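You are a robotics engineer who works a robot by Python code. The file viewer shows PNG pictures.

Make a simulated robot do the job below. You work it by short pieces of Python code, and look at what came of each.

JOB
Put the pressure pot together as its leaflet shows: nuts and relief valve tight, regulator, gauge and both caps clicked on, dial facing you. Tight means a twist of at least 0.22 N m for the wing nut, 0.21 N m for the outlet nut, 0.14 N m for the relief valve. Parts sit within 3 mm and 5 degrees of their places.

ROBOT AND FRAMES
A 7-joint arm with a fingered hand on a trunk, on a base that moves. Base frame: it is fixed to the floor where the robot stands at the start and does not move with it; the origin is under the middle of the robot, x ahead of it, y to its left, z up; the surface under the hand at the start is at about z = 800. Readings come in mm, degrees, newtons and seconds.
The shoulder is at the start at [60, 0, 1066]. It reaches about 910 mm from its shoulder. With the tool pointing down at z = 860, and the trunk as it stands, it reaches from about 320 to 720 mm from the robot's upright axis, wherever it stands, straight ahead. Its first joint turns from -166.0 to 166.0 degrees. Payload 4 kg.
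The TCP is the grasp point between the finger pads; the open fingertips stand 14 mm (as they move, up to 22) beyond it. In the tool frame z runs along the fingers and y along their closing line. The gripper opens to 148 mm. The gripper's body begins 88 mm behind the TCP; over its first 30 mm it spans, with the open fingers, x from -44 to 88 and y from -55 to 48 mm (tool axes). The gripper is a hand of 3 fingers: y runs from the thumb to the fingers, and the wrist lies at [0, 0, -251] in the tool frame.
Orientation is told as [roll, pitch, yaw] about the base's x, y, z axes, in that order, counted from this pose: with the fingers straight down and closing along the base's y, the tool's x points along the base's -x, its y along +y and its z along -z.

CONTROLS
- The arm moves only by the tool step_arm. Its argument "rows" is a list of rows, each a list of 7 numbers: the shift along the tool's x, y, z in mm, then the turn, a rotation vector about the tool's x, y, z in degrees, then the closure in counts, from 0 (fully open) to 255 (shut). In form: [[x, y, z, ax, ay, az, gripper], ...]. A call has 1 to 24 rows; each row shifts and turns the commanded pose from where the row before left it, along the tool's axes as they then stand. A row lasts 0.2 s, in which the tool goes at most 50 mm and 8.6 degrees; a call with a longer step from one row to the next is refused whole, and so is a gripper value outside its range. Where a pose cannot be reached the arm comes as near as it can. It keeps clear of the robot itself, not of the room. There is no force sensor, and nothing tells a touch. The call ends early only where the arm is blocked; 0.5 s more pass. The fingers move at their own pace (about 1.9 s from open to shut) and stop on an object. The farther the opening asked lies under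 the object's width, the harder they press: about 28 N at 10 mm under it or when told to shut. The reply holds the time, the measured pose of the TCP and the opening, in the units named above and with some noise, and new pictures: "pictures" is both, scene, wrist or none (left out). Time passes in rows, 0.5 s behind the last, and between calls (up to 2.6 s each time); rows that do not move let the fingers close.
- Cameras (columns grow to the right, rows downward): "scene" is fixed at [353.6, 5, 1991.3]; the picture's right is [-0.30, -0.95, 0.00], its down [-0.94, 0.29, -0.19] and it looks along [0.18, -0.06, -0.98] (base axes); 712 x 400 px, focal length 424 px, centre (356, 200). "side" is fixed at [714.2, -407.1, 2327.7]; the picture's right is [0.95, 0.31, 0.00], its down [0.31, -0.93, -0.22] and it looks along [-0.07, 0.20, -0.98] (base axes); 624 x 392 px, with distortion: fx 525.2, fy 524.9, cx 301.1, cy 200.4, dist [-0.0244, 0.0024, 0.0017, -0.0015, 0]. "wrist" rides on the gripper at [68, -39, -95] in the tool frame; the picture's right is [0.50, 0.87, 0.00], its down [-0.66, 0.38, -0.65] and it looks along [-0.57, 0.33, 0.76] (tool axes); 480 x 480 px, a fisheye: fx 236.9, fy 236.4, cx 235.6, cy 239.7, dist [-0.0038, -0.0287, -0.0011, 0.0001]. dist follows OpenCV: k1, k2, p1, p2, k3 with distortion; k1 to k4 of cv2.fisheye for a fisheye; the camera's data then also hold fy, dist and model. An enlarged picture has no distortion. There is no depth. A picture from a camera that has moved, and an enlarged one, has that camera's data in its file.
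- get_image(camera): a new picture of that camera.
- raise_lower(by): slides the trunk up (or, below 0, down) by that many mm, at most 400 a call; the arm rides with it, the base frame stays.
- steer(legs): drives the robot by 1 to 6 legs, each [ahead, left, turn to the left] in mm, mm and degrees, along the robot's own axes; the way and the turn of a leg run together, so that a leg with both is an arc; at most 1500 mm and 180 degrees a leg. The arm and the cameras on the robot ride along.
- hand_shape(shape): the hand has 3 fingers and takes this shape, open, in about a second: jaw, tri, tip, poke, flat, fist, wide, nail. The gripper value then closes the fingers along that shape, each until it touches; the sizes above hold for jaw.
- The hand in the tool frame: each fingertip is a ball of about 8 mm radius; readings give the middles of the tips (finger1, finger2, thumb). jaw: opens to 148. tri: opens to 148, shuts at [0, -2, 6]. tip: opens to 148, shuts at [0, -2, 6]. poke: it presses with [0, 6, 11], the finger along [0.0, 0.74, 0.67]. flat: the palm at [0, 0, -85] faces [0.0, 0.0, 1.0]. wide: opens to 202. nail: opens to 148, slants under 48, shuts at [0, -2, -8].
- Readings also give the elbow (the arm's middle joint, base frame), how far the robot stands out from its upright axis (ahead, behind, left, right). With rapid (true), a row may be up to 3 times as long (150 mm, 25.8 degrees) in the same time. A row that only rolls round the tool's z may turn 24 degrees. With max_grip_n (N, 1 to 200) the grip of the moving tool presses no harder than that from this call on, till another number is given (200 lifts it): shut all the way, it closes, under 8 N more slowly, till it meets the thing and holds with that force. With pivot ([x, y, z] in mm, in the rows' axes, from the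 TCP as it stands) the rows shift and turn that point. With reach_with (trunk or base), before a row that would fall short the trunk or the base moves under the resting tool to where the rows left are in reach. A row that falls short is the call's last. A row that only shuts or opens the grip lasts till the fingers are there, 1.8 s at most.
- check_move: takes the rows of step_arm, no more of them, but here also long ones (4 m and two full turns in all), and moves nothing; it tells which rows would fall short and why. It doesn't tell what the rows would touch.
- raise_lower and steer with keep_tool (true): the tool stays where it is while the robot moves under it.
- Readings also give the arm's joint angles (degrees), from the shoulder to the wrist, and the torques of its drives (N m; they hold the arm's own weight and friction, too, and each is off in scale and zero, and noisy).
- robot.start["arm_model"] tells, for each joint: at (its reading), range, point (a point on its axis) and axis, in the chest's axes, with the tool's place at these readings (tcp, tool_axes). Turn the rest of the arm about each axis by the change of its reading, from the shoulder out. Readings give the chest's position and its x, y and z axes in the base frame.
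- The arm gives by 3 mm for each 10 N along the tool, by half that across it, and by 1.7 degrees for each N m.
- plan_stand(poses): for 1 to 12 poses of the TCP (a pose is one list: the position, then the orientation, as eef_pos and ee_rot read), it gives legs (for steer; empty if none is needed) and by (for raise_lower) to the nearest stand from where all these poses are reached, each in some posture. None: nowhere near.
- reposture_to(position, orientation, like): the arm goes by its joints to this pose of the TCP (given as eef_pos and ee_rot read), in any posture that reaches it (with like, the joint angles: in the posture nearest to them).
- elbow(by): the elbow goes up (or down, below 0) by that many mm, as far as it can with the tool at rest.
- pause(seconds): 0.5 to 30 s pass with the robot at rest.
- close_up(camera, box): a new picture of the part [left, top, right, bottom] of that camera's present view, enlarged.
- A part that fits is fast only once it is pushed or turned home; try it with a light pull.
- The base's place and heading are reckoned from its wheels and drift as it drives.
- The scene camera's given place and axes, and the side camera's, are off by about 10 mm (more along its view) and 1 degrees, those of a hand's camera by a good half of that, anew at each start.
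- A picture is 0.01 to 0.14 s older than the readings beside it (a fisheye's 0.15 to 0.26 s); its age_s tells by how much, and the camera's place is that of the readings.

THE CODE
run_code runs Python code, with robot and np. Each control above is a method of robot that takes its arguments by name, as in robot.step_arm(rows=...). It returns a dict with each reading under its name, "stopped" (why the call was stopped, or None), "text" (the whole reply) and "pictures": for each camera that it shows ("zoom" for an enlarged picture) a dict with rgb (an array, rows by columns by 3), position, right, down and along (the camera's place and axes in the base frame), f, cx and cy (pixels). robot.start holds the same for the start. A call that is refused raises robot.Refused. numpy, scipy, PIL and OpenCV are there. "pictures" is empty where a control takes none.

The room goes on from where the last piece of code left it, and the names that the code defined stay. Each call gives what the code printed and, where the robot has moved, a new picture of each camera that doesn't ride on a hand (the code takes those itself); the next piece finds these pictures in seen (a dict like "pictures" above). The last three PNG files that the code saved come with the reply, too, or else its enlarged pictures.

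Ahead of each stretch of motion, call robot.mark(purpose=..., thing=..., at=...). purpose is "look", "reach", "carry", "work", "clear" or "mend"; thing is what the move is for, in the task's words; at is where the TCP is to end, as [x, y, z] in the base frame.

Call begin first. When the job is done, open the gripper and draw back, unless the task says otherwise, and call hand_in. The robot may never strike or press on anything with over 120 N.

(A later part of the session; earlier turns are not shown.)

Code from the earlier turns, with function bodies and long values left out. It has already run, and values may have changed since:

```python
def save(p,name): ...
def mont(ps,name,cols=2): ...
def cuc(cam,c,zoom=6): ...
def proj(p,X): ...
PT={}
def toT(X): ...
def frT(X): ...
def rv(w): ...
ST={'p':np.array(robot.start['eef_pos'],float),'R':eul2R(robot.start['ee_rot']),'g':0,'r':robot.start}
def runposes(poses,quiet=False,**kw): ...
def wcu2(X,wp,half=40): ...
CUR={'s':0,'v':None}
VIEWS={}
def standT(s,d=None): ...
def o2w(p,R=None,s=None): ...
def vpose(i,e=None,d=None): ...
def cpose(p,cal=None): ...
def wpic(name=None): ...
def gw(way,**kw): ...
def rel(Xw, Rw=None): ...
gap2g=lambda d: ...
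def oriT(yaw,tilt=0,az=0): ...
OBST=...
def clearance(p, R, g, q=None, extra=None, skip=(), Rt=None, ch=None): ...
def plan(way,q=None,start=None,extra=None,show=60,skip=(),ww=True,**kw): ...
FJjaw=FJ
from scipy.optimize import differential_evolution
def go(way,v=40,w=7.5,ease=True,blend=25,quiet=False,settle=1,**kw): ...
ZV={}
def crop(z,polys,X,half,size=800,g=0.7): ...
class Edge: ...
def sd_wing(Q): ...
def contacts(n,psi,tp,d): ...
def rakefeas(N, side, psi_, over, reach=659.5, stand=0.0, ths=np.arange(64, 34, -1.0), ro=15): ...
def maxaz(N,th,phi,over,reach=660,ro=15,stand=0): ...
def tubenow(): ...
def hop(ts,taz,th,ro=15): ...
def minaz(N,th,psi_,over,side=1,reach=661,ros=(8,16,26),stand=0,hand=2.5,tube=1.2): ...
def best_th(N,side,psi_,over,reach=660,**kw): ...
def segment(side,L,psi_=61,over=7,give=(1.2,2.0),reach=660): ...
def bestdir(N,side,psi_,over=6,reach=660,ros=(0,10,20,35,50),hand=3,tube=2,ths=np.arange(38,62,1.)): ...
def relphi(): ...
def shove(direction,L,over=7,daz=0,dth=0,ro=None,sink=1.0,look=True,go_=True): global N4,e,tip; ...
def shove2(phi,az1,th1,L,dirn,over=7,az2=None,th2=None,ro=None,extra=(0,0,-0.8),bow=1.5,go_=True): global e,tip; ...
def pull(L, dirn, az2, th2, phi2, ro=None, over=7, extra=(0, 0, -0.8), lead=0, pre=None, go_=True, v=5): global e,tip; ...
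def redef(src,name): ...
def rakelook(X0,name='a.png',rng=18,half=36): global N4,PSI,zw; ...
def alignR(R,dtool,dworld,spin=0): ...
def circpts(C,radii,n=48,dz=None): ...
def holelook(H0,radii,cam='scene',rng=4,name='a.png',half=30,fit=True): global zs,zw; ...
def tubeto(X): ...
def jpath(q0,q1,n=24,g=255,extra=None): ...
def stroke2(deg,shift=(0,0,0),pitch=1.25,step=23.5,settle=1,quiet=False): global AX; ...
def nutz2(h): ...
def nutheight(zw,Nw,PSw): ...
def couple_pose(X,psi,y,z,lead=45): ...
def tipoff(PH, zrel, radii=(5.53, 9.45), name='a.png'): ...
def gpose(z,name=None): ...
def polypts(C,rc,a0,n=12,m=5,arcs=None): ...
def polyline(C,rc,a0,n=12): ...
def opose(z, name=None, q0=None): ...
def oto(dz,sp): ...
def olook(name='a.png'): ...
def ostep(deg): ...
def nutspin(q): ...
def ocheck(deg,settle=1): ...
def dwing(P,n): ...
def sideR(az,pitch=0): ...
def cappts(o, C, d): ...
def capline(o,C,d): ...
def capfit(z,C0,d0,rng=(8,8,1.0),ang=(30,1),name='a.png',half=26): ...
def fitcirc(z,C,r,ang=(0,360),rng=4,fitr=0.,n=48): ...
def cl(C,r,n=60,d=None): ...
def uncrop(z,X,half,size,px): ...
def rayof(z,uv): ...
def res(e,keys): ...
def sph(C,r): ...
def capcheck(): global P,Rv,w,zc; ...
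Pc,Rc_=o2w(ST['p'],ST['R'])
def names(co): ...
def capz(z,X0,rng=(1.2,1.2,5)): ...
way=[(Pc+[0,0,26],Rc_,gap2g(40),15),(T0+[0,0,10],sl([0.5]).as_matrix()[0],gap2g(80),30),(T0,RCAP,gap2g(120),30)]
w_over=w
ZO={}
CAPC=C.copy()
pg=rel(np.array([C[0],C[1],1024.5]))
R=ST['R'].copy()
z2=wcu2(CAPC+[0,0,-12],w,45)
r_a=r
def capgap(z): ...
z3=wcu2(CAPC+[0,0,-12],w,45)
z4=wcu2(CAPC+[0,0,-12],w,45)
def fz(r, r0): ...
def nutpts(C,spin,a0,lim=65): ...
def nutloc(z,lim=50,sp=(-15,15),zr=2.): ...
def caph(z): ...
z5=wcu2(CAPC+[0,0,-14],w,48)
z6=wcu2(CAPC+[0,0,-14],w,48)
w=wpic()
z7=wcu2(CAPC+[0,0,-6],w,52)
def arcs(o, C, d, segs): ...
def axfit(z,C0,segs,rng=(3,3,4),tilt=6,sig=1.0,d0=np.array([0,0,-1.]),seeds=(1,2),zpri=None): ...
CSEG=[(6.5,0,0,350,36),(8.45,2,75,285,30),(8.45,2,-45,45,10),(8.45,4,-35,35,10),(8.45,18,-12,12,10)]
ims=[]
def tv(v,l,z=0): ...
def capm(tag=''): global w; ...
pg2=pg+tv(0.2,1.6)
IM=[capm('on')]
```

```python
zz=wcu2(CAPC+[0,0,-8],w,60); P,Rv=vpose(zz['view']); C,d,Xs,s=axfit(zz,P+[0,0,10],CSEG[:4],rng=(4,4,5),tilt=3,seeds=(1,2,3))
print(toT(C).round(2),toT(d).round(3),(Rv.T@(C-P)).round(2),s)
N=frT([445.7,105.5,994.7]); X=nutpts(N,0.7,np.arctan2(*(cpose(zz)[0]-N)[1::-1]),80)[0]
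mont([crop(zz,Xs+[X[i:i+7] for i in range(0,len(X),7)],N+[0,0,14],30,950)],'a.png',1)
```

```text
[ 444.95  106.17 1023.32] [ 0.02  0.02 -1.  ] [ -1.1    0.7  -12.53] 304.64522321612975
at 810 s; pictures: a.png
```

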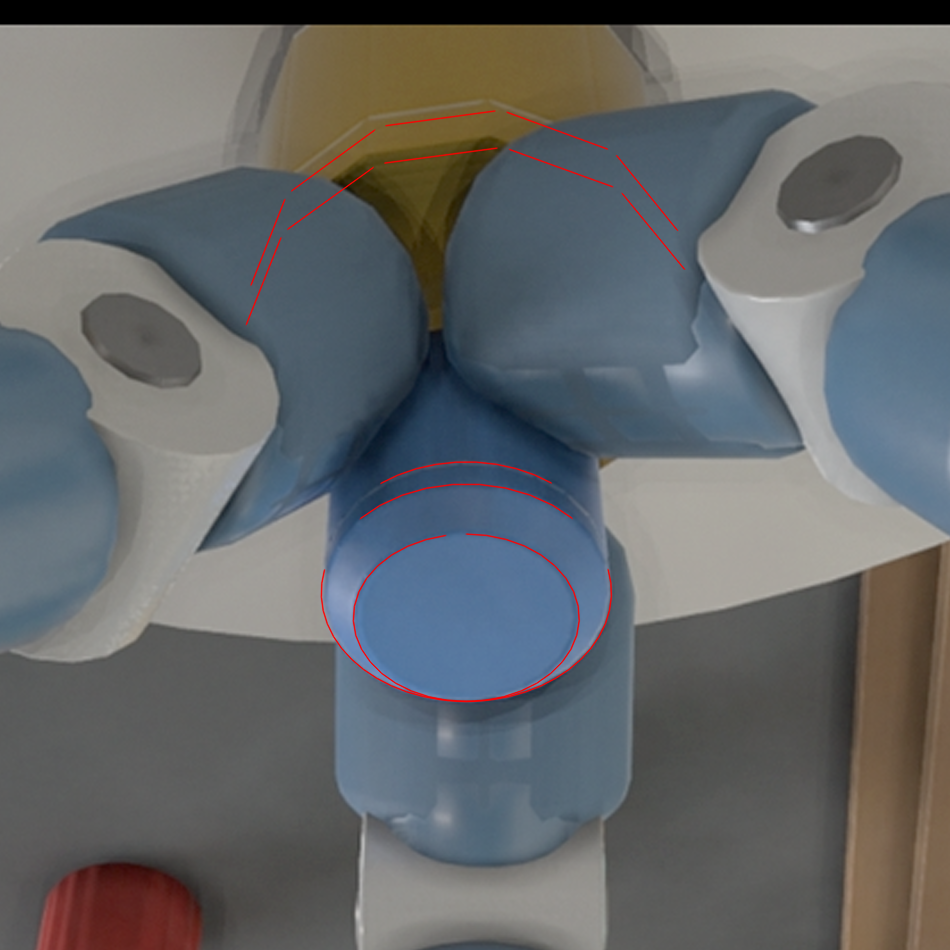

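```python
def capm2(tag='',dz=8):
    global w
    w=wpic(); zz=wcu2(CAPC+[0,0,-8],w,60); P,Rv=vpose(zz['view']); C,d,Xs,s=axfit(zz,P+[0,0,dz],CSEG[:4],rng=(4,4,8),tilt=3,seeds=(1,2,3))
    print(tag,'top',toT(C).round(2),'in tool',(Rv.T@(C-P)).round(2),'F',toT(fz(ST['r'],r_a)).round(1),round(s),ST['r']['fingertips']); return crop(zz,Xs,frT([445.7,105.5,1009]),26,480)
r=runposes([(pg2+[0,0,k],R,gap2g(7)) for k in (-18,-14,-12,-12)]); IM=[capm2('unloaded')]
r=runposes([(pg2+[0,0,-12],R,255)]*1,max_grip_n=3); IM.append(capm2('3 N'))
r=runposes([(pg2+[0,0,k],R,255) for k in (-10,-8,-6,-5,-5)],max_grip_n=3); IM.append(capm2('pull'))
mont(IM,'a.png',3)
```

```text
t 811.8 pos [448.2, -21.7, 1013.1] rot [-0.4, 0.0, -142.1] err [-1.82 -0.14  2.9 ] [ 0.31  0.25 -0.58] gap 15.6 q [53.0, 11.5, 2.3, 125.6, -0.4, 43.2, 30.0] tau [0.03, -7.75, 0.25, -7.57, 0.17, -1.51, -0.06] chest [72.9, 81.4, 1153.2]  
unloaded top [ 444.91  105.77 1024.79] in tool [  0.24   1.03 -11.7 ] F [-5.4 -1.   3. ] 315 [[13.0, -1.2, 2.9], [-8.3, 10.4, 2.8], [0.0, -11.7, 4.0]]
t 812.5 pos [450.4, -22.4, 1013.4] rot [-0.4, 0.1, -142.0] err [ 0.38 -0.84  3.2 ] [ 0.38  0.17 -0.48] gap 14.7 q [53.0, 11.5, 2.3, 125.5, -0.4, 43.3, 29.9] tau [0.36, -7.21, 0.03, -5.82, 0.12, -0.97, -0.01] chest [73.0, 81.4, 1153.3]  
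3 N top [ 446.72  105.72 1024.48] in tool [ -0.03   0.64 -11.08] F [-2.2 -0.6  3.6] 306 [[13.2, 0.4, 3.6], [-9.5, 10.1, 4.1], [0.9, -11.9, 5.1]]
t 813.6 pos [449.1, -21.7, 1018.4] rot [-0.4, 0.1, -142.0] err [-0.92 -0.14  1.2 ] [ 0.38  0.17 -0.48] gap 14.1 q [52.9, 10.9, 2.3, 125.3, -0.3, 43.9, 29.9] tau [0.53, -9.27, -0.13, -7.51, 0.03, -0.22, 0.0] chest [74.0, 81.4, 1153.0]  
pull top [ 444.66  105.62 1026.54] in tool [-0.72  0.39 -8.14] F [-1.3 -0.2 -3.4] 299 [[13.6, 2.5, 4.8], [-12.2, 10.1, 5.6], [0.0, -12.8, 4.8]]
at 814 s; pictures: scene, side, a.png
```

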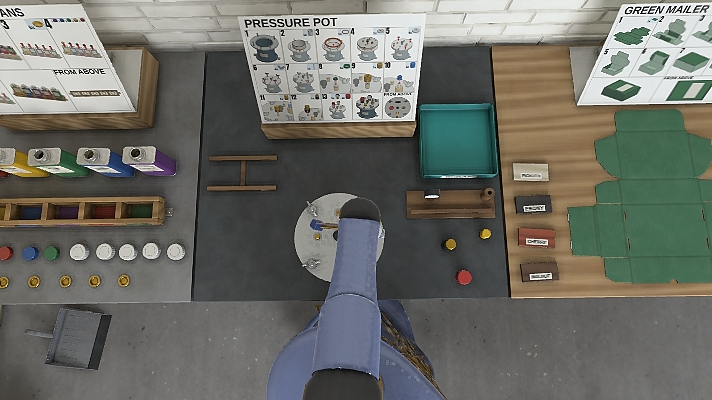

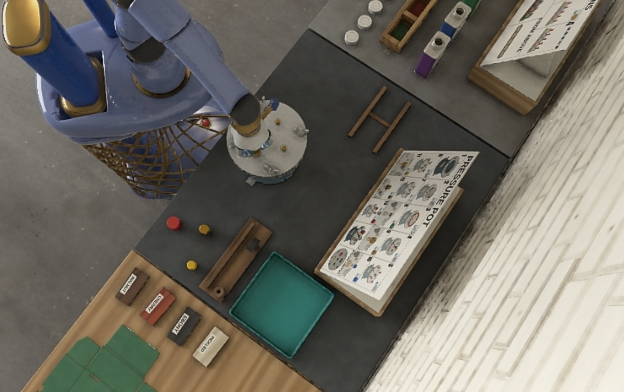

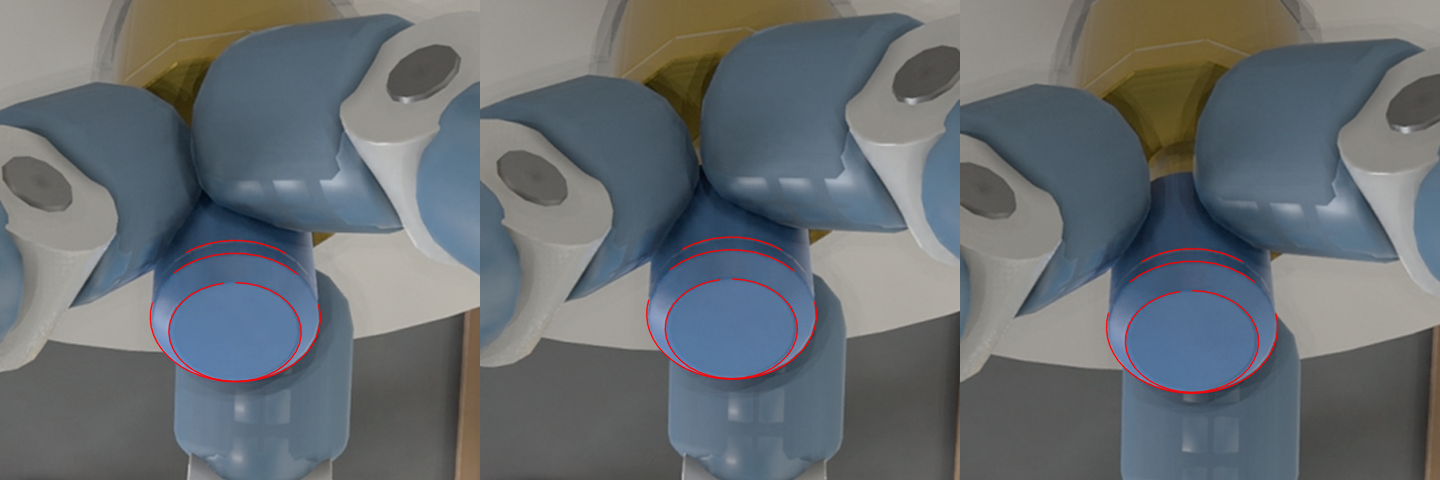

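```python
def capm(tag='',dz=6):
    global w
    w=wpic(); zz=wcu2(CAPC+[0,0,-12],w,50); P,Rv=vpose(zz['view']); C,d,Xs,s=axfit(zz,P+[0,0,dz],CSEG,rng=(4,4,6),tilt=4,seeds=(1,2,3)); N,sp,X=nutloc(zz,50,(0.2,1.2),0.01); o=cpose(zz)[0]
    sl_=(o[2]-C[2])/np.hypot(*(o-C)[:2]); ua=(o-C)[:2]/np.hypot(*(o-C)[:2]); h=(C-N)[2]-((C-N)[:2]@ua)*sl_
    print(tag,'top-nut',(toT(C)-toT(N)).round(2),'on axis %.2f'%h,'axis',toT(d).round(3),'in tool',(Rv.T@(C-P)).round(2),'F',toT(fz(ST['r'],r_a)).round(1)); return crop(zz,Xs+[X[i:i+7] for i in range(0,len(X),7)],N+[0,0,14],22,620)
IM=[capm('pull')]
r=runposes([(pg2+[0,0,k],R,255) for k in (-3,-1,0,0,0)],max_grip_n=3); IM.append(capm('pull2',4)); print(r['fingertips'])
mont(IM,'a.png',2)
```

```text
pull top-nut [-0.06  0.59 30.56] on axis 29.86 axis [ 0.    0.02 -1.  ] in tool [-1.72  0.95 -6.86] F [-1.3 -0.2 -3.4]
t 814.7 pos [451.0, -23.0, 1021.7] rot [-0.3, 0.1, -142.0] err [ 0.98 -1.44 -0.5 ] [ 0.3   0.11 -0.48] gap 14.1 q [52.8, 10.4, 2.3, 124.9, -0.3, 44.8, 29.9] tau [0.46, -9.05, -0.17, -7.27, -0.08, -0.16, 0.0] chest [74.0, 81.4, 1153.0]  
pull2 top-nut [-0.09 -0.35 28.81] on axis 29.26 axis [ 0.01  0.   -1.  ] in tool [-2.14  0.37 -1.81] F [-1.1 -0.2 -2.8]
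[[12.8, 3.0, 5.3], [-12.2, 10.1, 5.6], [-0.1, -13.5, 4.2]]
at 815 s; pictures: scene, side, a.png
```

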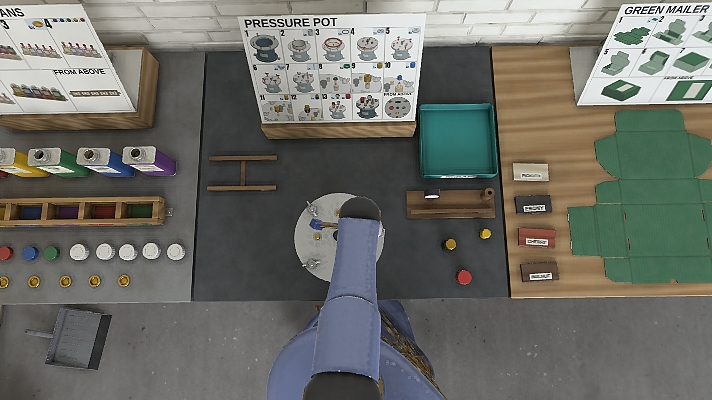

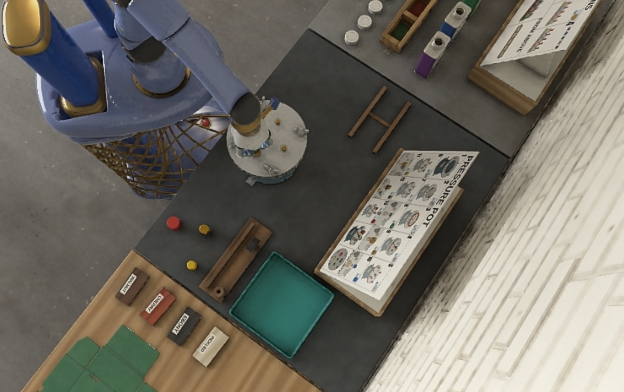

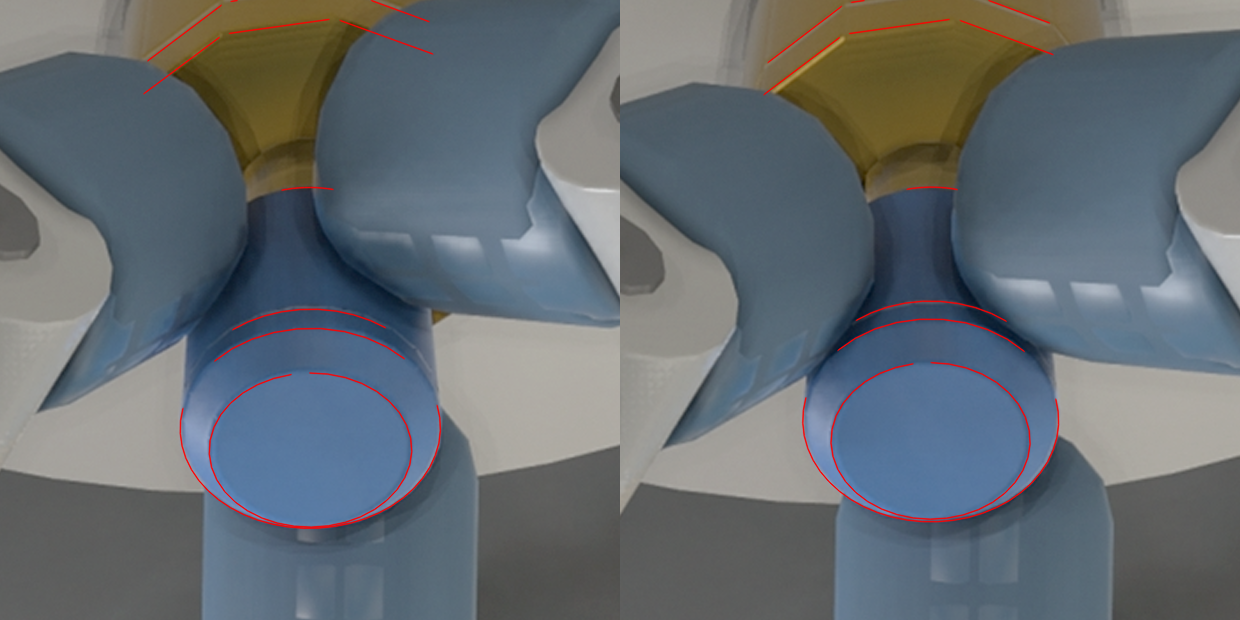

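```python
print(OBST.keys())
for g_ in (14,22,32,40): print(g_,np.round(FJjaw(8+g_/2),1).tolist())
```

```text
dict_keys(['table', 'wall', 'box', 'tent', 'pot', 'cans', 'lbox', 'tray', 'gauge', 'stand', 'studs', 'holder', 'mailer', 'reg', 'sock', 'tube', 'wings', 'on', 'cap'])
14 [[39.0, -88.0], [52.6, -41.7], [27.5, -12.7], [15.0, 6.0]]
22 [[39.0, -88.0], [54.1, -42.0], [30.6, -13.0], [19.0, 6.0]]
32 [[39.0, -88.0], [56.0, -42.5], [34.5, -13.5], [24.0, 6.0]]
40 [[39.0, -88.0], [57.5, -42.9], [37.6, -13.9], [28.0, 6.0]]
at 815 s; pictures: none, as the robot has not moved
```

```python
def fixz(cam,X,n=4):
    zs=[cuc(cam,proj(seen[cam],X)[0]) for i in range(n)]; zz=dict(zs[0]); zz['rgb']=np.mean([np.asarray(a['rgb'],float) for a in zs],0).astype(np.uint8); return zz
X0=frT([464,-240,835.])
ZF={'rv_scene':fixz('scene',X0),'rv_side':fixz('side',X0)}
def vlines(C): return [cl(C,9),cl(C-[0,0,2],11),cl(C-[0,0,22],11),cl(C-[0,0,37],11)]
mont([crop(zz,vlines(X0),X0-[0,0,15],32,800) for zz in (ZO['rv'],ZV['rv'],ZF['rv_scene'],ZF['rv_side'])],'a.png',2)
for zz in (ZO['rv'],ZV['rv'],ZF['rv_scene'],ZF['rv_side']): print(toT(cpose(zz)[0]).round(0))
```

```text
[ 450.  181. 1156.]
[ 382. -219.  938.]
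[ 339.  103. 2000.]
[ 801. -179. 2323.]
at 815 s; pictures: a.png
```

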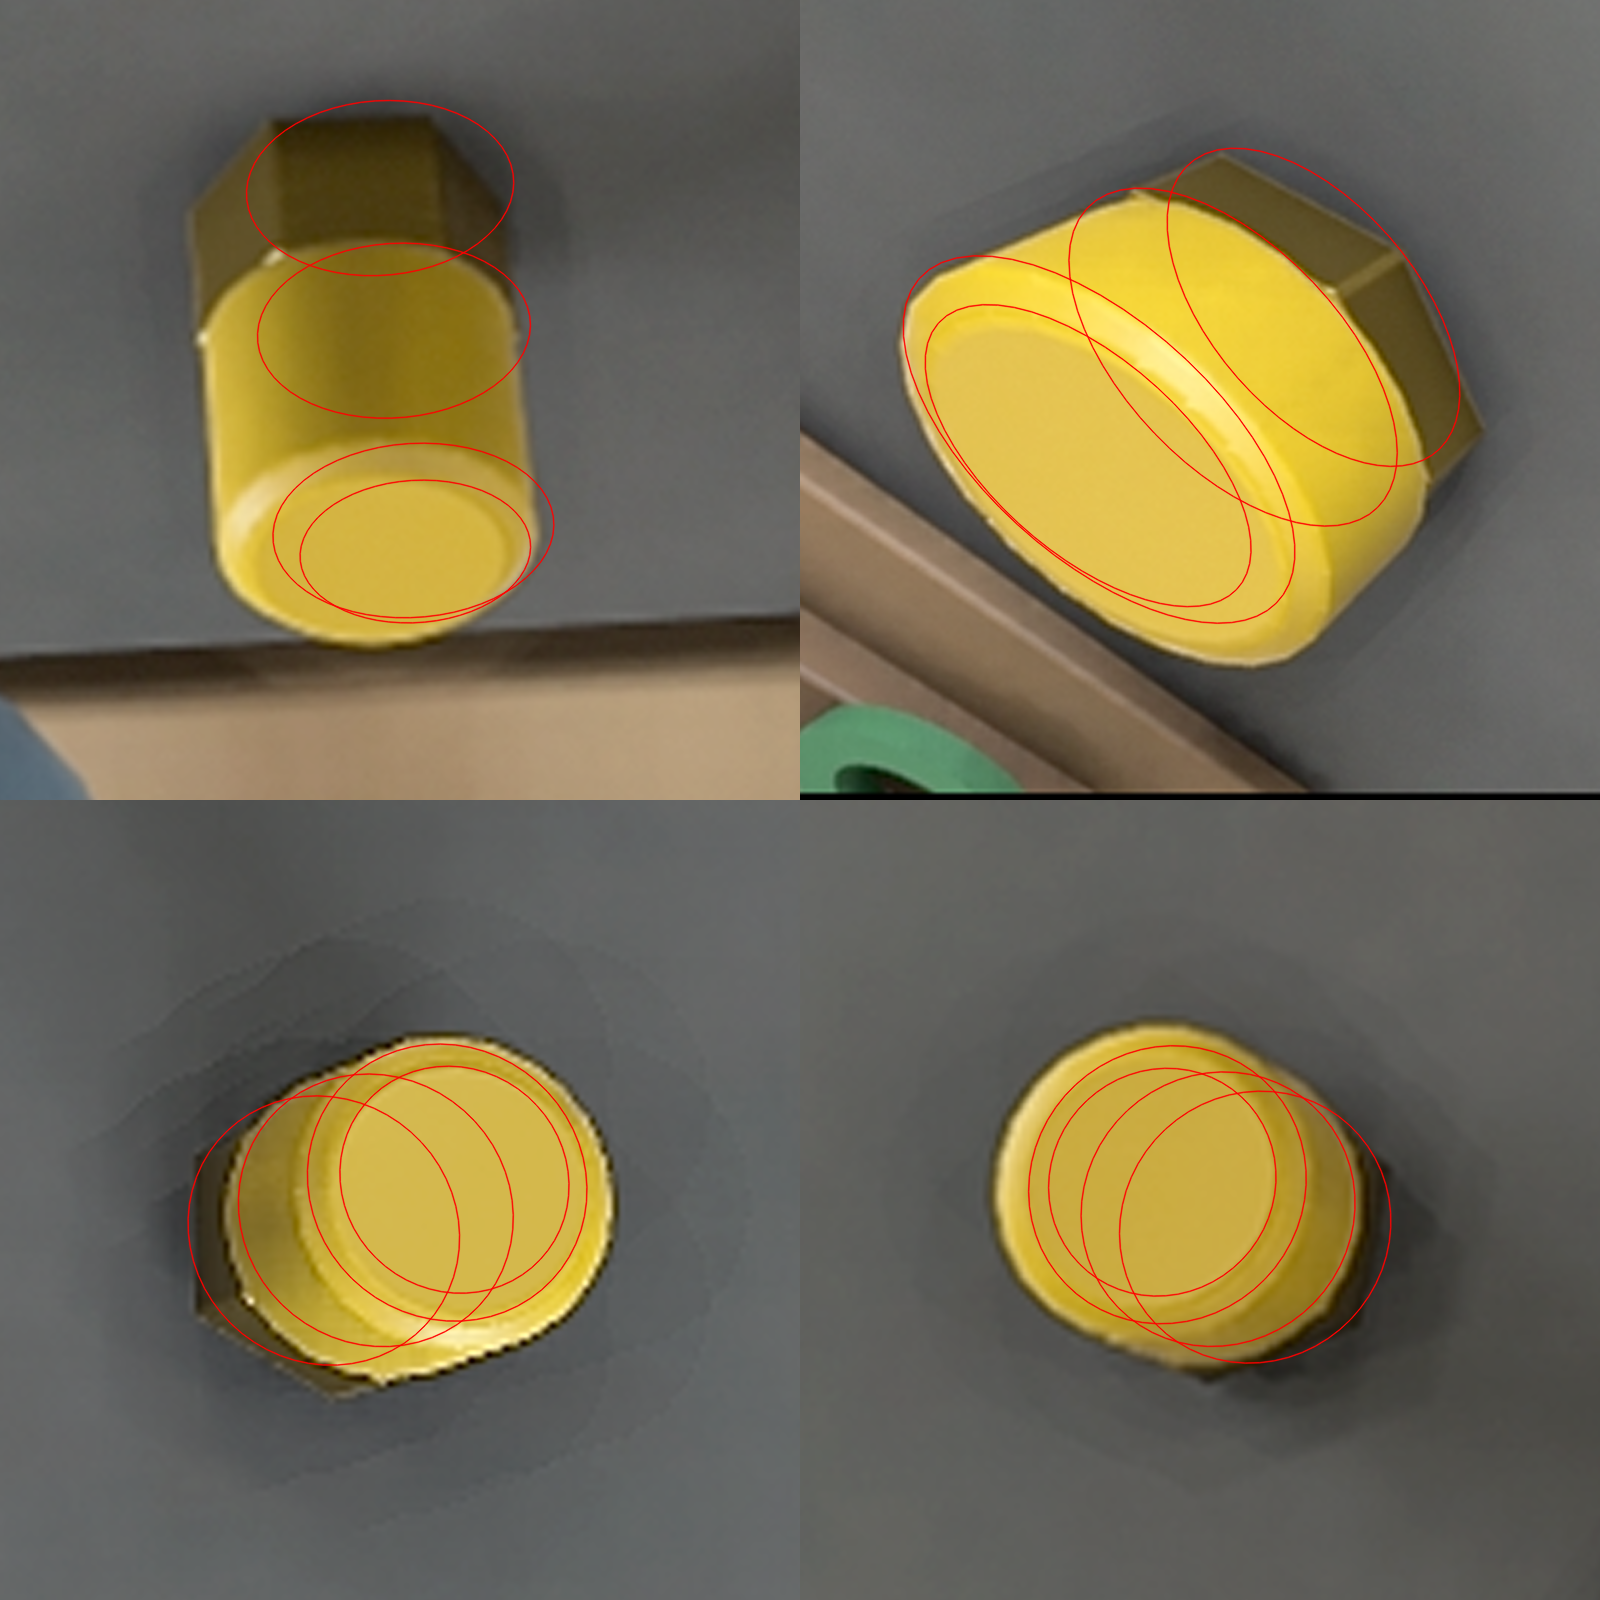

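```python
def hexpts(o,C,d,rh,spin,s0,s1,e1=None):
    # hex prism on the axis (C,d) from s0 to s1: visible lower edges and upright edges
    e1=np.array([1.,0,0]) if e1 is None else e1; e1=e1-d*(e1@d); e1/=np.linalg.norm(e1); e2=np.cross(-d,e1); X=[];T=[]
    V=[rh*(np.cos(a)*e1+np.sin(a)*e2) for a in np.radians(spin+60*np.arange(7))]; vis=[((V[k]+V[k+1])@(o-C-d*s1-(V[k]+V[k+1])/2))>0 for k in range(6)]
    for k in range(6):
        if vis[k]:
            f=np.linspace(.05,.95,8)[:,None]; X.append(C+d*s1+V[k]*(1-f)+V[k+1]*f); T.append(np.tile((V[k+1]-V[k])/rh,(8,1)))
        if vis[k] or vis[k-1]:
            f=np.linspace(s0+1,s1-0.5,5)[:,None]; X.append(C+d*f+V[k]); T.append(np.tile(d,(5,1)))
    return X,T
def silh(o,C,d,r_,s0,s1,k=8):
    m=(o-C)-d*((o-C)@d); rho=np.linalg.norm(m); m/=rho; n=np.cross(d,m); a=np.arccos(min(1,r_/rho)); f=np.linspace(s0,s1,k)[:,None]
    return [C+d*f+r_*(np.cos(a)*m+sg*np.sin(a)*n) for sg in (1,-1)],[np.tile(d,(k,1))]*2
def valvepts(o,C,d,m,spin):
    r_,ch,hy,H,rh=m; X,T=arcs(o,C,d,[(r_-ch,0,0,350,30),(r_,ch,0,350,30),(r_,hy,-75,75,18)]); X2,T2=hexpts(o,C,d,rh,spin,hy,H); X3,T3=silh(o,C,d,r_,ch+1,hy-1)
    return X+X2+X3,T+T2+T3
ZZ=[ZO['rv'],ZV['rv'],ZF['rv_scene'],ZF['rv_side']]; EE=[Edge(zz,1.2) for zz in ZZ]; dn_=np.array([0,0,-1.]); B0=frT([463,-240,798.2])
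def sc1(E,xy,m,spin):
    X,T=valvepts(E.o,B0+[xy[0],xy[1],m[3]],dn_,m,spin); X=np.vstack(X); return E.sc(X,np.vstack(T))/len(X)
m=np.array([12.5,2,21,37,12.7]); spin=-17.; XY=[None]*4
for it in range(3):
    for i,E in enumerate(EE): XY[i]=differential_evolution(lambda q:-sc1(E,q,m,spin),[(-5,5)]*2,seed=1,popsize=20,maxiter=40,tol=1e-3,polish=False).x
    s=differential_evolution(lambda q:-sum(sc1(E,XY[i]+q[6+2*i:8+2*i],q[:5],q[5]) for i,E in enumerate(EE)),[(12,13.2),(1.5,3),(18,25),(34,40),(12,13.6),(-25,-8)]+[(-.6,.6)]*8,seed=1,popsize=8,maxiter=60,tol=1e-3,polish=False,x0=list(m)+[spin]+[0]*8); m=s.x[:5]; spin=s.x[5]; XY=[XY[i]+s.x[6+2*i:8+2*i] for i in range(4)]
    print(m.round(2),round(spin,1),[toT(B0+[*xy,0])[:2].round(1) for xy in XY],-s.fun)
mont([crop(zz,valvepts(E.o,B0+[*xy,m[3]],dn_,m,spin)[0],B0+[0,0,20],30,700) for zz,E,xy in zip(ZZ,EE,XY)],'a.png',2)
```

```text
[12.52  1.6  21.91 36.4  12.47] -22.8 [array([ 461.2, -241.1]), array([ 465.4, -238.6]), array([ 463.5, -240.7]), array([ 462.3, -240.6])] 16.056332637203532
[12.54  1.58 22.04 36.29 12.51] -22.8 [array([ 461.1, -241.3]), array([ 465.5, -238.6]), array([ 463.4, -240.7]), array([ 462.3, -240.6])] 16.086715115768172
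[12.54  1.58 22.04 36.29 12.51] -22.8 [array([ 461.1, -241.4]), array([ 465.5, -238.6]), array([ 463.5, -240.7]), array([ 462.3, -240.7])] 16.092967811164748
at 815 s; pictures: a.png
```

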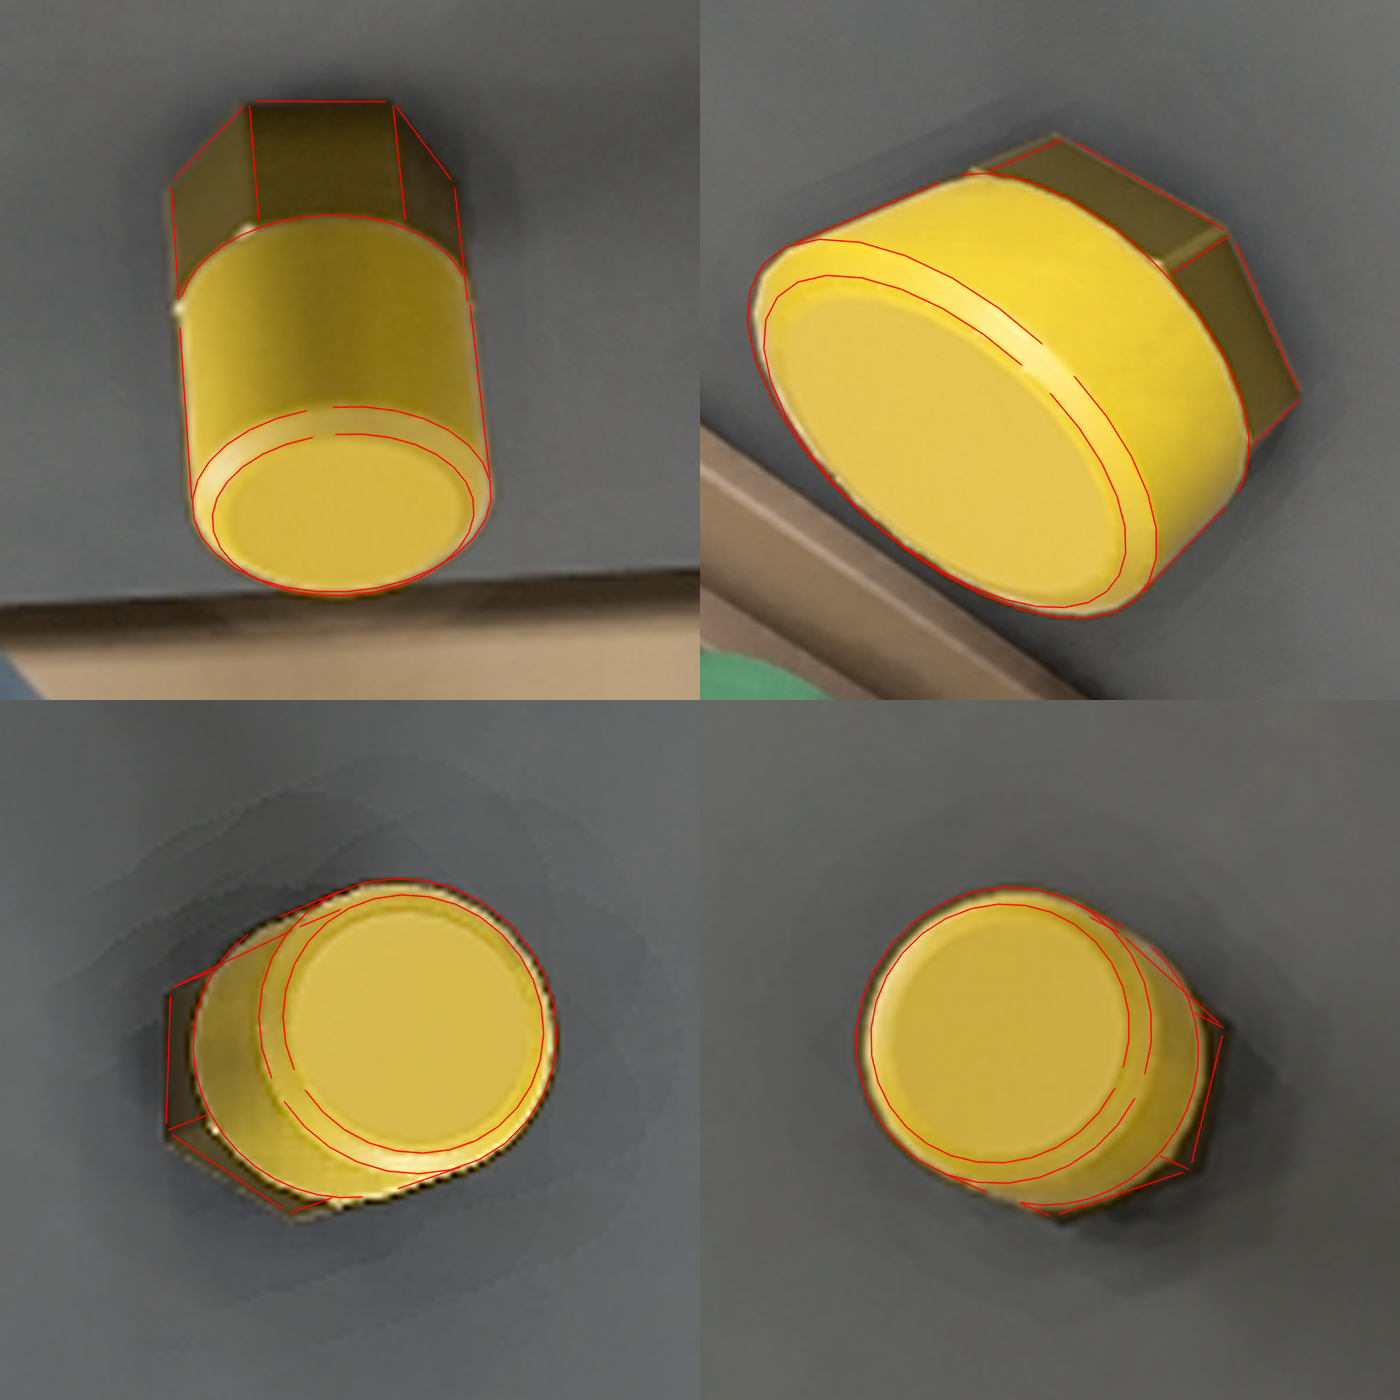

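```python
VM=np.array([12.5,2.4,22.0,36.8,12.9]); PT['rv']=frT([463.0,-240.4,835.0]); PT['rc']=frT([345,-174,833.2])
def dcyl(c,r_,z0,z1): return lambda P:np.linalg.norm(np.maximum(np.stack([np.hypot(P[:,0]-c[0],P[:,1]-c[1])-r_,P[:,2]-z1,z0-P[:,2]],1),0),axis=1)
OBST['cap']=dcyl((445.8,105.4),8.5,1005,1025); OBST['rc']=dcyl((345,-174),18,798,834); OBST['knob']=dcyl((446.5,156.8),13,961,998.5)
for zt in (996,998,1000):
  for g_ in (22,31,35):
    best={}
    for yaw in range(0,360,5):
        for k,v in clearance(np.array([PT['V'][0],PT['V'][1],zt]),oriT(yaw),gap2g(g_)).items():
            if k not in best or v[0]<best[k][0]: best[k]=v
    print(zt,g_,{k:v for k,v in best.items() if v[0]<20})
Pc,Rc_=o2w(ST['p'],ST['R']); RV=oriT(325)
way=[(Pc+[0,0,30],Rc_,gap2g(45),15),(frT([454,-40,1045]),oriT(275),gap2g(55),45),(PT['rv']+[0,0,75],oriT(320),gap2g(55),45),(PT['rv']+[0,0,30],RV,gap2g(55),25)]
ps,Q=plan(way,start=(ST['p'],ST['R'],gap2g(26)),show=50); print(gw(way+[(PT['rv']+[0,0,-3],RV,gap2g(55),25)],check=True))
```

```text
Traceback (most recent call last):
  File "code434", line 8, in <module>
    for k,v in clearance(np.array([PT['V'][0],PT['V'][1],zt]),oriT(yaw),gap2g(g_)).items():
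               ~~~~~~~~~^^^^^^^^^^^^^^^^^^^^^^^^^^^^^^^^^^^^^^^^^^^^^^^^^^^^^^^^^^
  File "code57", line 43, in clearance
    d=f(P)-rad; out[n]=(round(float(d.min()),1),nm[d.argmin()])
      ~^^^
  File "code105", line 4, in dlid
    d=np.minimum(dcyl(P,POT,110,LIDZ,938),dcyl(P,POT,72,950)); d=np.minimum(d,dcyl(P,POT,12,LIDZ+36,LIDZ))
                 ~~~~^^^^^^^^^^^^^^^^^^^^
TypeError: dcyl() takes 4 positional arguments but 5 were given
at 815 s; pictures: none, as the robot has not moved
```

```python
import linecache
mycyl=dcyl
def dcyl(P,c,r,z1,z0=0):
    d=np.stack([np.linalg.norm(P[:,:2]-c,axis=1)-r,np.maximum(P[:,2]-z1,z0-P[:,2])],1); return np.linalg.norm(np.maximum(d,0),axis=1)+np.minimum(d.max(1),0)
for zt in (996,998,1000):
  for g_ in (22,31,35):
    best={}
    for yaw in range(0,360,5):
        for k,v in clearance(np.array([PT['V'][0],PT['V'][1],zt]),oriT(yaw),gap2g(g_)).items():
            if k not in best or v[0]<best[k][0]: best[k]=v
    print(zt,g_,{k:v for k,v in best.items() if v[0]<20})
Pc,Rc_=o2w(ST['p'],ST['R']); RV=oriT(325)
way=[(Pc+[0,0,30],Rc_,gap2g(45),15),(frT([454,-40,1045]),oriT(275),gap2g(55),45),(PT['rv']+[0,0,75],oriT(320),gap2g(55),45),(PT['rv']+[0,0,30],RV,gap2g(55),25)]
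ps,Q=plan(way,start=(ST['p'],ST['R'],gap2g(26)),show=50); print(gw(way+[(PT['rv']+[0,0,-3],RV,gap2g(55),25)],check=True))
```

```text
996 22 {'pot': (8.9, 'thlink'), 'tube': (15.8, 'thlink'), 'wings': (15.2, 'f2link'), 'cap': (8.9, 'thlink'), 'knob': (6.9, 'thlink')}
996 31 {'pot': (5.7, 'thlink'), 'tube': (14.1, 'thlink'), 'wings': (11.8, 'f2link'), 'cap': (8.1, 'thlink'), 'knob': (3.7, 'thlink')}
996 35 {'pot': (4.3, 'thlink'), 'tube': (13.5, 'thlink'), 'wings': (10.1, 'f2link'), 'on': (19.6, 'thlink'), 'cap': (7.3, 'thlink'), 'knob': (2.3, 'thlink')}
998 22 {'pot': (9.8, 'thlink'), 'tube': (16.8, 'thlink'), 'wings': (16.3, 'f2link'), 'cap': (10.4, 'thlink'), 'knob': (7.8, 'thlink')}
998 31 {'pot': (6.8, 'thlink'), 'tube': (15.3, 'thlink'), 'wings': (12.7, 'f2link'), 'cap': (8.9, 'thlink'), 'knob': (4.8, 'thlink')}
998 35 {'pot': (5.3, 'thlink'), 'tube': (14.6, 'thlink'), 'wings': (11.1, 'f2link'), 'cap': (8.2, 'thlink'), 'knob': (3.4, 'thlink')}
1000 22 {'pot': (10.8, 'thlink'), 'tube': (17.9, 'thlink'), 'wings': (17.3, 'f2link'), 'cap': (11.6, 'thlink'), 'knob': (8.8, 'thlink')}
1000 31 {'pot': (7.6, 'thlink'), 'tube': (16.5, 'thlink'), 'wings': (13.7, 'f2link'), 'cap': (9.9, 'thlink'), 'knob': (5.7, 'thlink')}
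1000 35 {'pot': (6.1, 'thlink'), 'tube': (15.9, 'thlink'), 'wings': (12.2, 'f2link'), 'cap': (9.3, 'thlink'), 'knob': (4.1, 'thlink')}
rows 17 q end [  89.   52.   -3.   87.    3.   42. -104.] qmin [  51.    7.   -8.   87.   -0.   42. -104.] qmax [ 89.  52.   1. 125.   5.  51.  30.] {'pot': (31.3, 'thtip', 0), 'holder': (46.3, 'f2tip', 16), 'reg': (47.8, 'f1link', 16), 'tube': (9.1, 'f2tip', 0), 'wings': (42.2, 'f1tip', 0), 'on': (20.8, 'f2tip', 0), 'cap': (5.2, 'f2tip', 0), 'knob': (29.7, 'thtip', 0)}
every row is in reach
fingertips at the last pose, as now bent (base frame): [[362.0, -347.0, 828.0], [383.0, -363.0, 827.0], [357.0, -368.0, 828.0]]
at 815 s; pictures: scene, side
```

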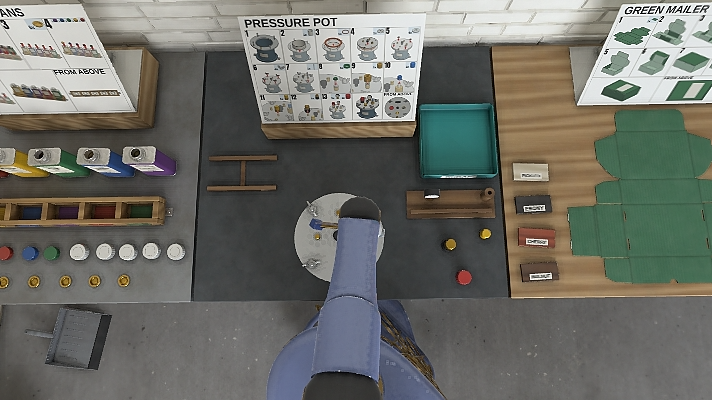

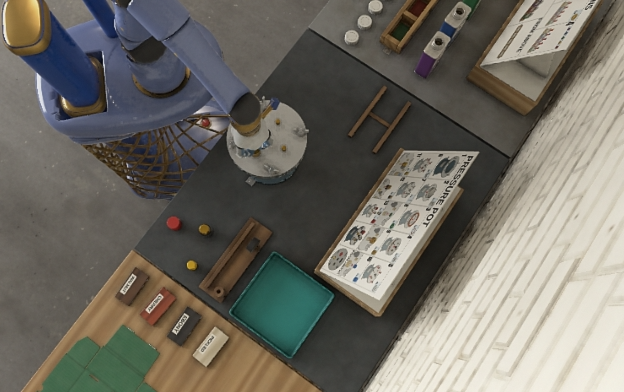

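```python
robot.mark(purpose='clear',thing='blue cap',at=[float(x) for x in Pc+[0,0,30]])
runposes([(ST['p'].copy(),ST['R'].copy(),gap2g(30))],quiet=True,max_grip_n=200)
robot.mark(purpose='reach',thing='relief valve',at=[float(x) for x in PT['rv']+[0,0,-1]])
r=gw(way,settle=2)
w=wpic('w.png'); P,Rv=vpose(CUR['v'])
def vfit(z,C0,rng=(5,5,3),tilt=0.01,sp=(-30,30),name='a.png',occl=False,d0=np.array([0,0,-1.])):
    E=Edge(z,1.0)
    def geo(q): return C0+q[:3],rv([q[3],q[4],0])@d0
    def sc(q):
        X,T=valvepts(E.o,*geo(q),VM,q[5]); X=np.vstack(X); return -E.sc(X,np.vstack(T))/len(X)
    s=min((differential_evolution(sc,[(-x,x) for x in rng]+[(-tilt,tilt)]*2+[sp],seed=k,popsize=15,maxiter=70,tol=3e-4,polish=False) for k in (1,2)),key=lambda s:s.fun); C,d=geo(s.x); P,Rv=vpose(z['view'])
    if name: mont([crop(z,valvepts(E.o,C,d,VM,s.x[5])[0],C+18*d,30,800)],name,1)
    print('valve top',toT(C).round(2),'axis',toT(d).round(3),'spin %.1f'%s.x[5],'in tool',(Rv.T@(C-P)).round(2),round(-s.fun,2)); return C,d,s.x[5]
zv=wcu2(PT['rv']-[0,0,18],w,50); C,d,sp=vfit(zv,PT['rv'],sp=(-32,-12))
```

```text
t 820.0 pos [365.8, -358.2, 866.2] rot [0.2, -0.2, -51.7] err [-2.19  1.26  1.2 ] [-0.03 -0.28 -0.18] gap 55.0 q [96.7, 51.7, 7.7, 87.1, -9.0, 41.7, -94.9] tau [0.37, -15.44, 1.11, -5.48, 0.06, -0.02, -0.04] chest [73.3, 82.0, 1153.6]  
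valve top [ 460.5  -239.41  836.03] axis [-0.  0. -1.] spin -21.5 in tool [ 0.37  0.21 30.17] 3.66
at 820 s; pictures: scene, side, w.png, a.png
```

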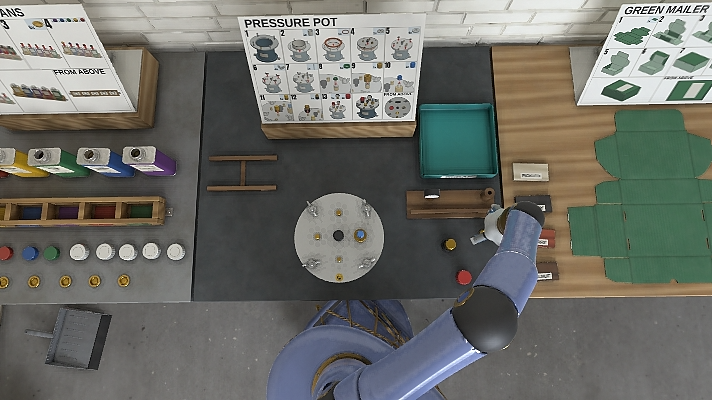

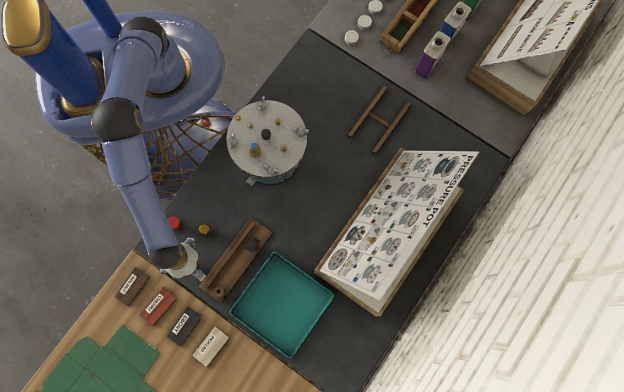

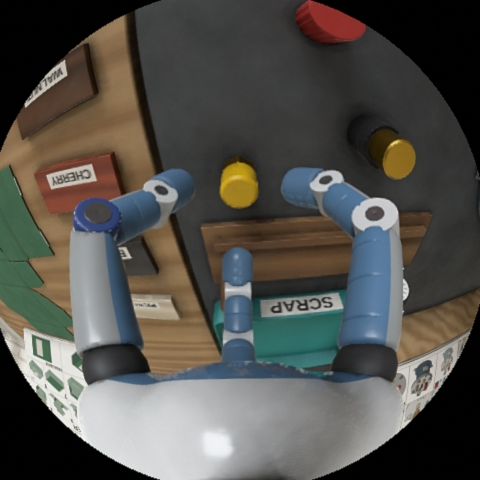

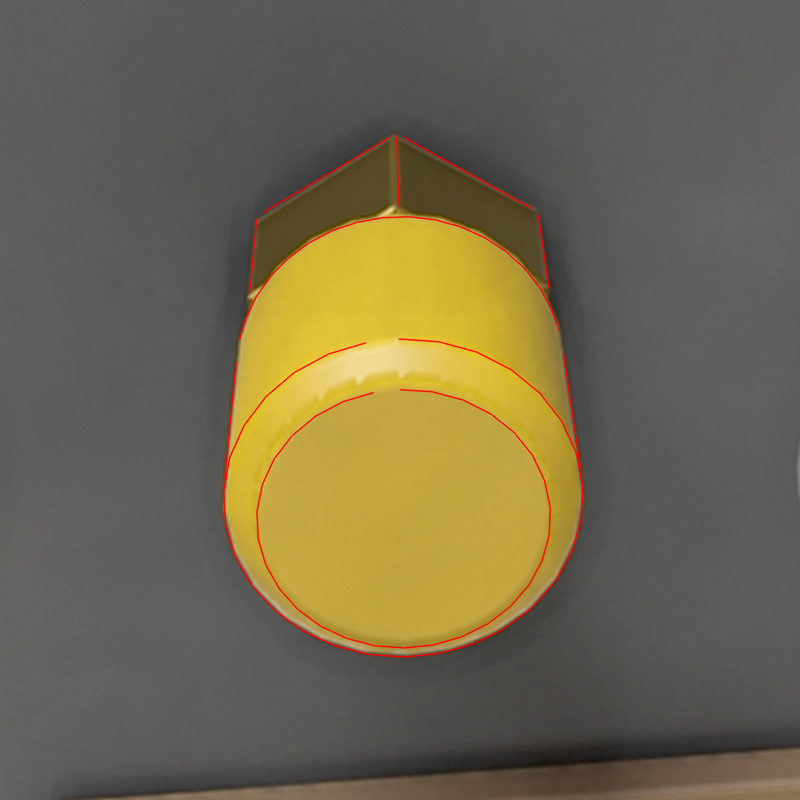

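```python
ZO['reg2']=wcu2(PT['reg']-[0,0,25],w,50); ZO['rc2']=wcu2(PT['rc']-[0,0,15],w,50)
ZF['lid_scene']=fixz('scene',frT([447,156,975])); ZF['lid_side']=fixz('side',frT([447,156,975]))
pv=rel(C+[0,0,-2.5]); R=ST['R'].copy()
r=go([(pv+[0,0,10],R,gap2g(42),12),(pv,R,gap2g(35),6)],settle=1)
r=runposes([(pv,R,255)]*1,max_grip_n=12); print(r['fingertips'])
robot.mark(purpose='carry',thing='relief valve',at=[float(PT['V'][0]),float(PT['V'][1]),1002.])
r=runposes([(pv+[0,0,k],R,255) for k in (5,15,30,45,55,55,55)],max_grip_n=12); print(r['fingertips'])
w=wpic('w.png'); P,Rv=vpose(CUR['v']); zv=wcu2(P-[0,0,12],w,60); save(zv,'z.png')
```

```text
t 821.6 pos [368.0, -358.8, 833.1] rot [0.2, -0.2, -51.7] err [-0.07  0.25  0.77] [-0.03 -0.28 -0.18] gap 36.0 q [96.2, 55.6, 7.2, 86.4, -9.4, 38.6, -94.5] tau [0.28, -15.59, 0.79, -5.49, 0.0, -0.05, -0.02] chest [73.4, 82.0, 1153.6]  
t 822.9 pos [368.1, -358.8, 833.0] rot [0.2, -0.2, -51.7] err [0.03 0.25 0.67] [-0.03 -0.28 -0.18] gap 21.7 q [96.2, 55.6, 7.2, 86.4, -9.4, 38.6, -94.5] tau [0.36, -15.62, 0.9, -5.64, 0.0, 0.01, -0.02] chest [73.4, 82.0, 1153.6]  
[[16.0, 7.5, 5.5], [-14.7, 8.1, 4.8], [0.3, -17.9, 4.2]]
t 824.4 pos [367.7, -359.0, 887.8] rot [0.2, -0.2, -51.8] err [-0.37  0.05  0.47] [-0.03 -0.28 -0.28] gap 21.7 q [96.8, 49.1, 8.1, 87.6, -8.7, 43.9, -95.0] tau [0.29, -14.92, 0.93, -6.31, -0.05, 0.11, -0.02] chest [73.4, 81.9, 1153.6]  
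[[16.0, 7.5, 5.5], [-14.7, 8.1, 4.8], [0.3, -17.9, 4.2]]
at 824 s; pictures: scene, side, w.png, z.png
```

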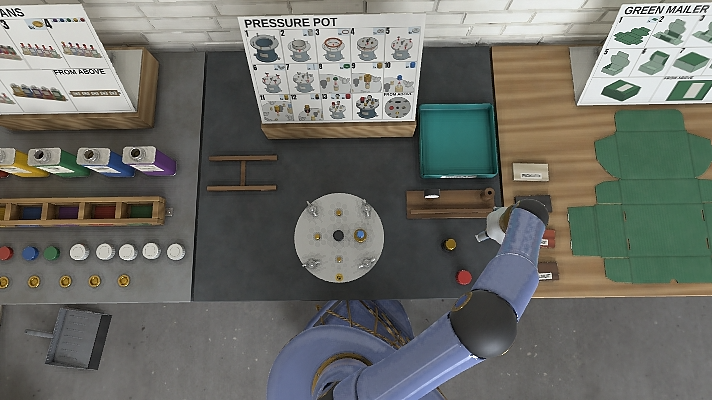

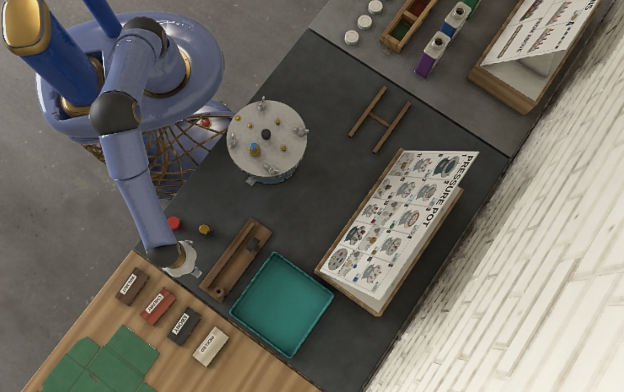

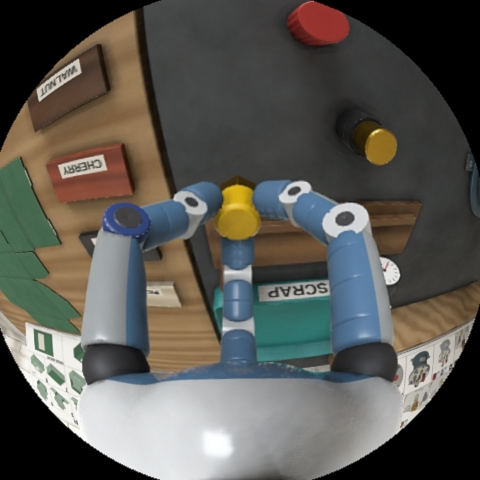

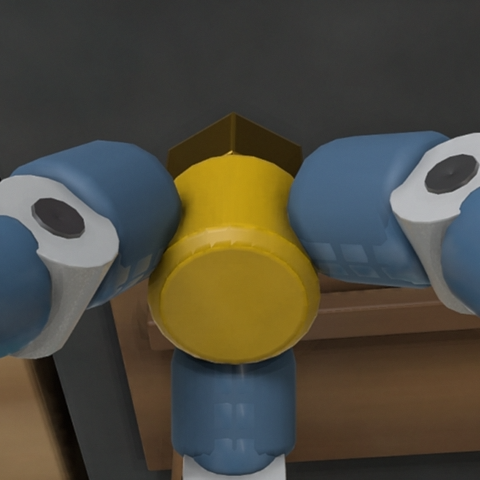

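```python
def vheld(z,name='a.png',dz=3,sp=(-30,30),tilt=8,rng=(3,3,5),quiet=False):
    E=Edge(z,1.0); P,Rv=vpose(z['view']); C0=P+[0,0,dz]; e1=Rv[:,0]
    def geo(q): return C0+q[:3],rv([q[3],q[4],0])@np.array([0,0,-1.])
    def pts(q):
        C,d=geo(q); X,T=arcs(E.o,C,d,[(10.1,0,0,350,36),(12.5,2.4,80,280,28),(12.5,2.4,-40,40,10),(12.5,22,-35,35,12)]); X2,T2=hexpts(E.o,C,d,12.9,q[5],22,36.8,e1=e1); return X+X2,T+T2
    def sc(q): X,T=pts(q); X=np.vstack(X); return -E.sc(X,np.vstack(T))/len(X)
    s=min((differential_evolution(sc,[(-x,x) for x in rng]+[(-tilt,tilt)]*2+[sp],seed=k,popsize=20,maxiter=90,tol=2e-4,polish=False) for k in (1,2)),key=lambda s:s.fun); C,d=geo(s.x)
    im=crop(z,pts(s.x)[0],C+16*d,28,700)
    if name: mont([im],name,1)
    if not quiet: print('valve top',toT(C).round(2),'foot',toT(C+36.8*d).round(2),'tilt',np.degrees(toT(d))[:2].round(1),'spin %.1f'%s.x[5],'in tool',(Rv.T@(C-P)).round(2),(Rv.T@d).round(3),round(-s.fun,2))
    return C,d,s.x[5],im
C,d,sp,im=vheld(zv,name=None); VT=Rv.T@(C-P); VD=Rv.T@d
# nipples in the overhead hand picture, with the pose of that picture fixed on the lid's features
iv=w_over['view']; ims=[im]; VIEWS[iv]['e']=np.zeros(6)
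for k,r_ in (('V',4.0),('R',5.0),('G',5.0)):
    c,rr,s=fitcirc(ZO[k],PT[k],r_,fitr=0.5); print(k,toT(c).round(2),round(rr,2),round(s)); ims.append(crop(ZO[k],[cl(c,rr)],PT[k],12,700))
c,rr,s=fitcirc(ZO['V'],PT['Y'],9.55,fitr=0.2); print('Y',toT(c).round(2),toT(PT['Y']).round(2),rr)
mont(ims,'a.png',2)
```

```text
valve top [ 462.63 -241.02  890.03] foot [ 463.61 -240.23  853.26] tilt [1.5 1.2] spin -28.5 in tool [-0.6  -0.77 -2.24] [-0.01  0.03  1.  ] 3.35
V [389.53 157.82 974.3 ] 4.4 173
R [444.74 209.82 978.8 ] 5.5 159
G [501.95 157.16 978.8 ] 5.46 154
Y [346.   157.81 961.3 ] [348.5  157.83 961.3 ] 9.569061186215947
at 824 s; pictures: a.png
```

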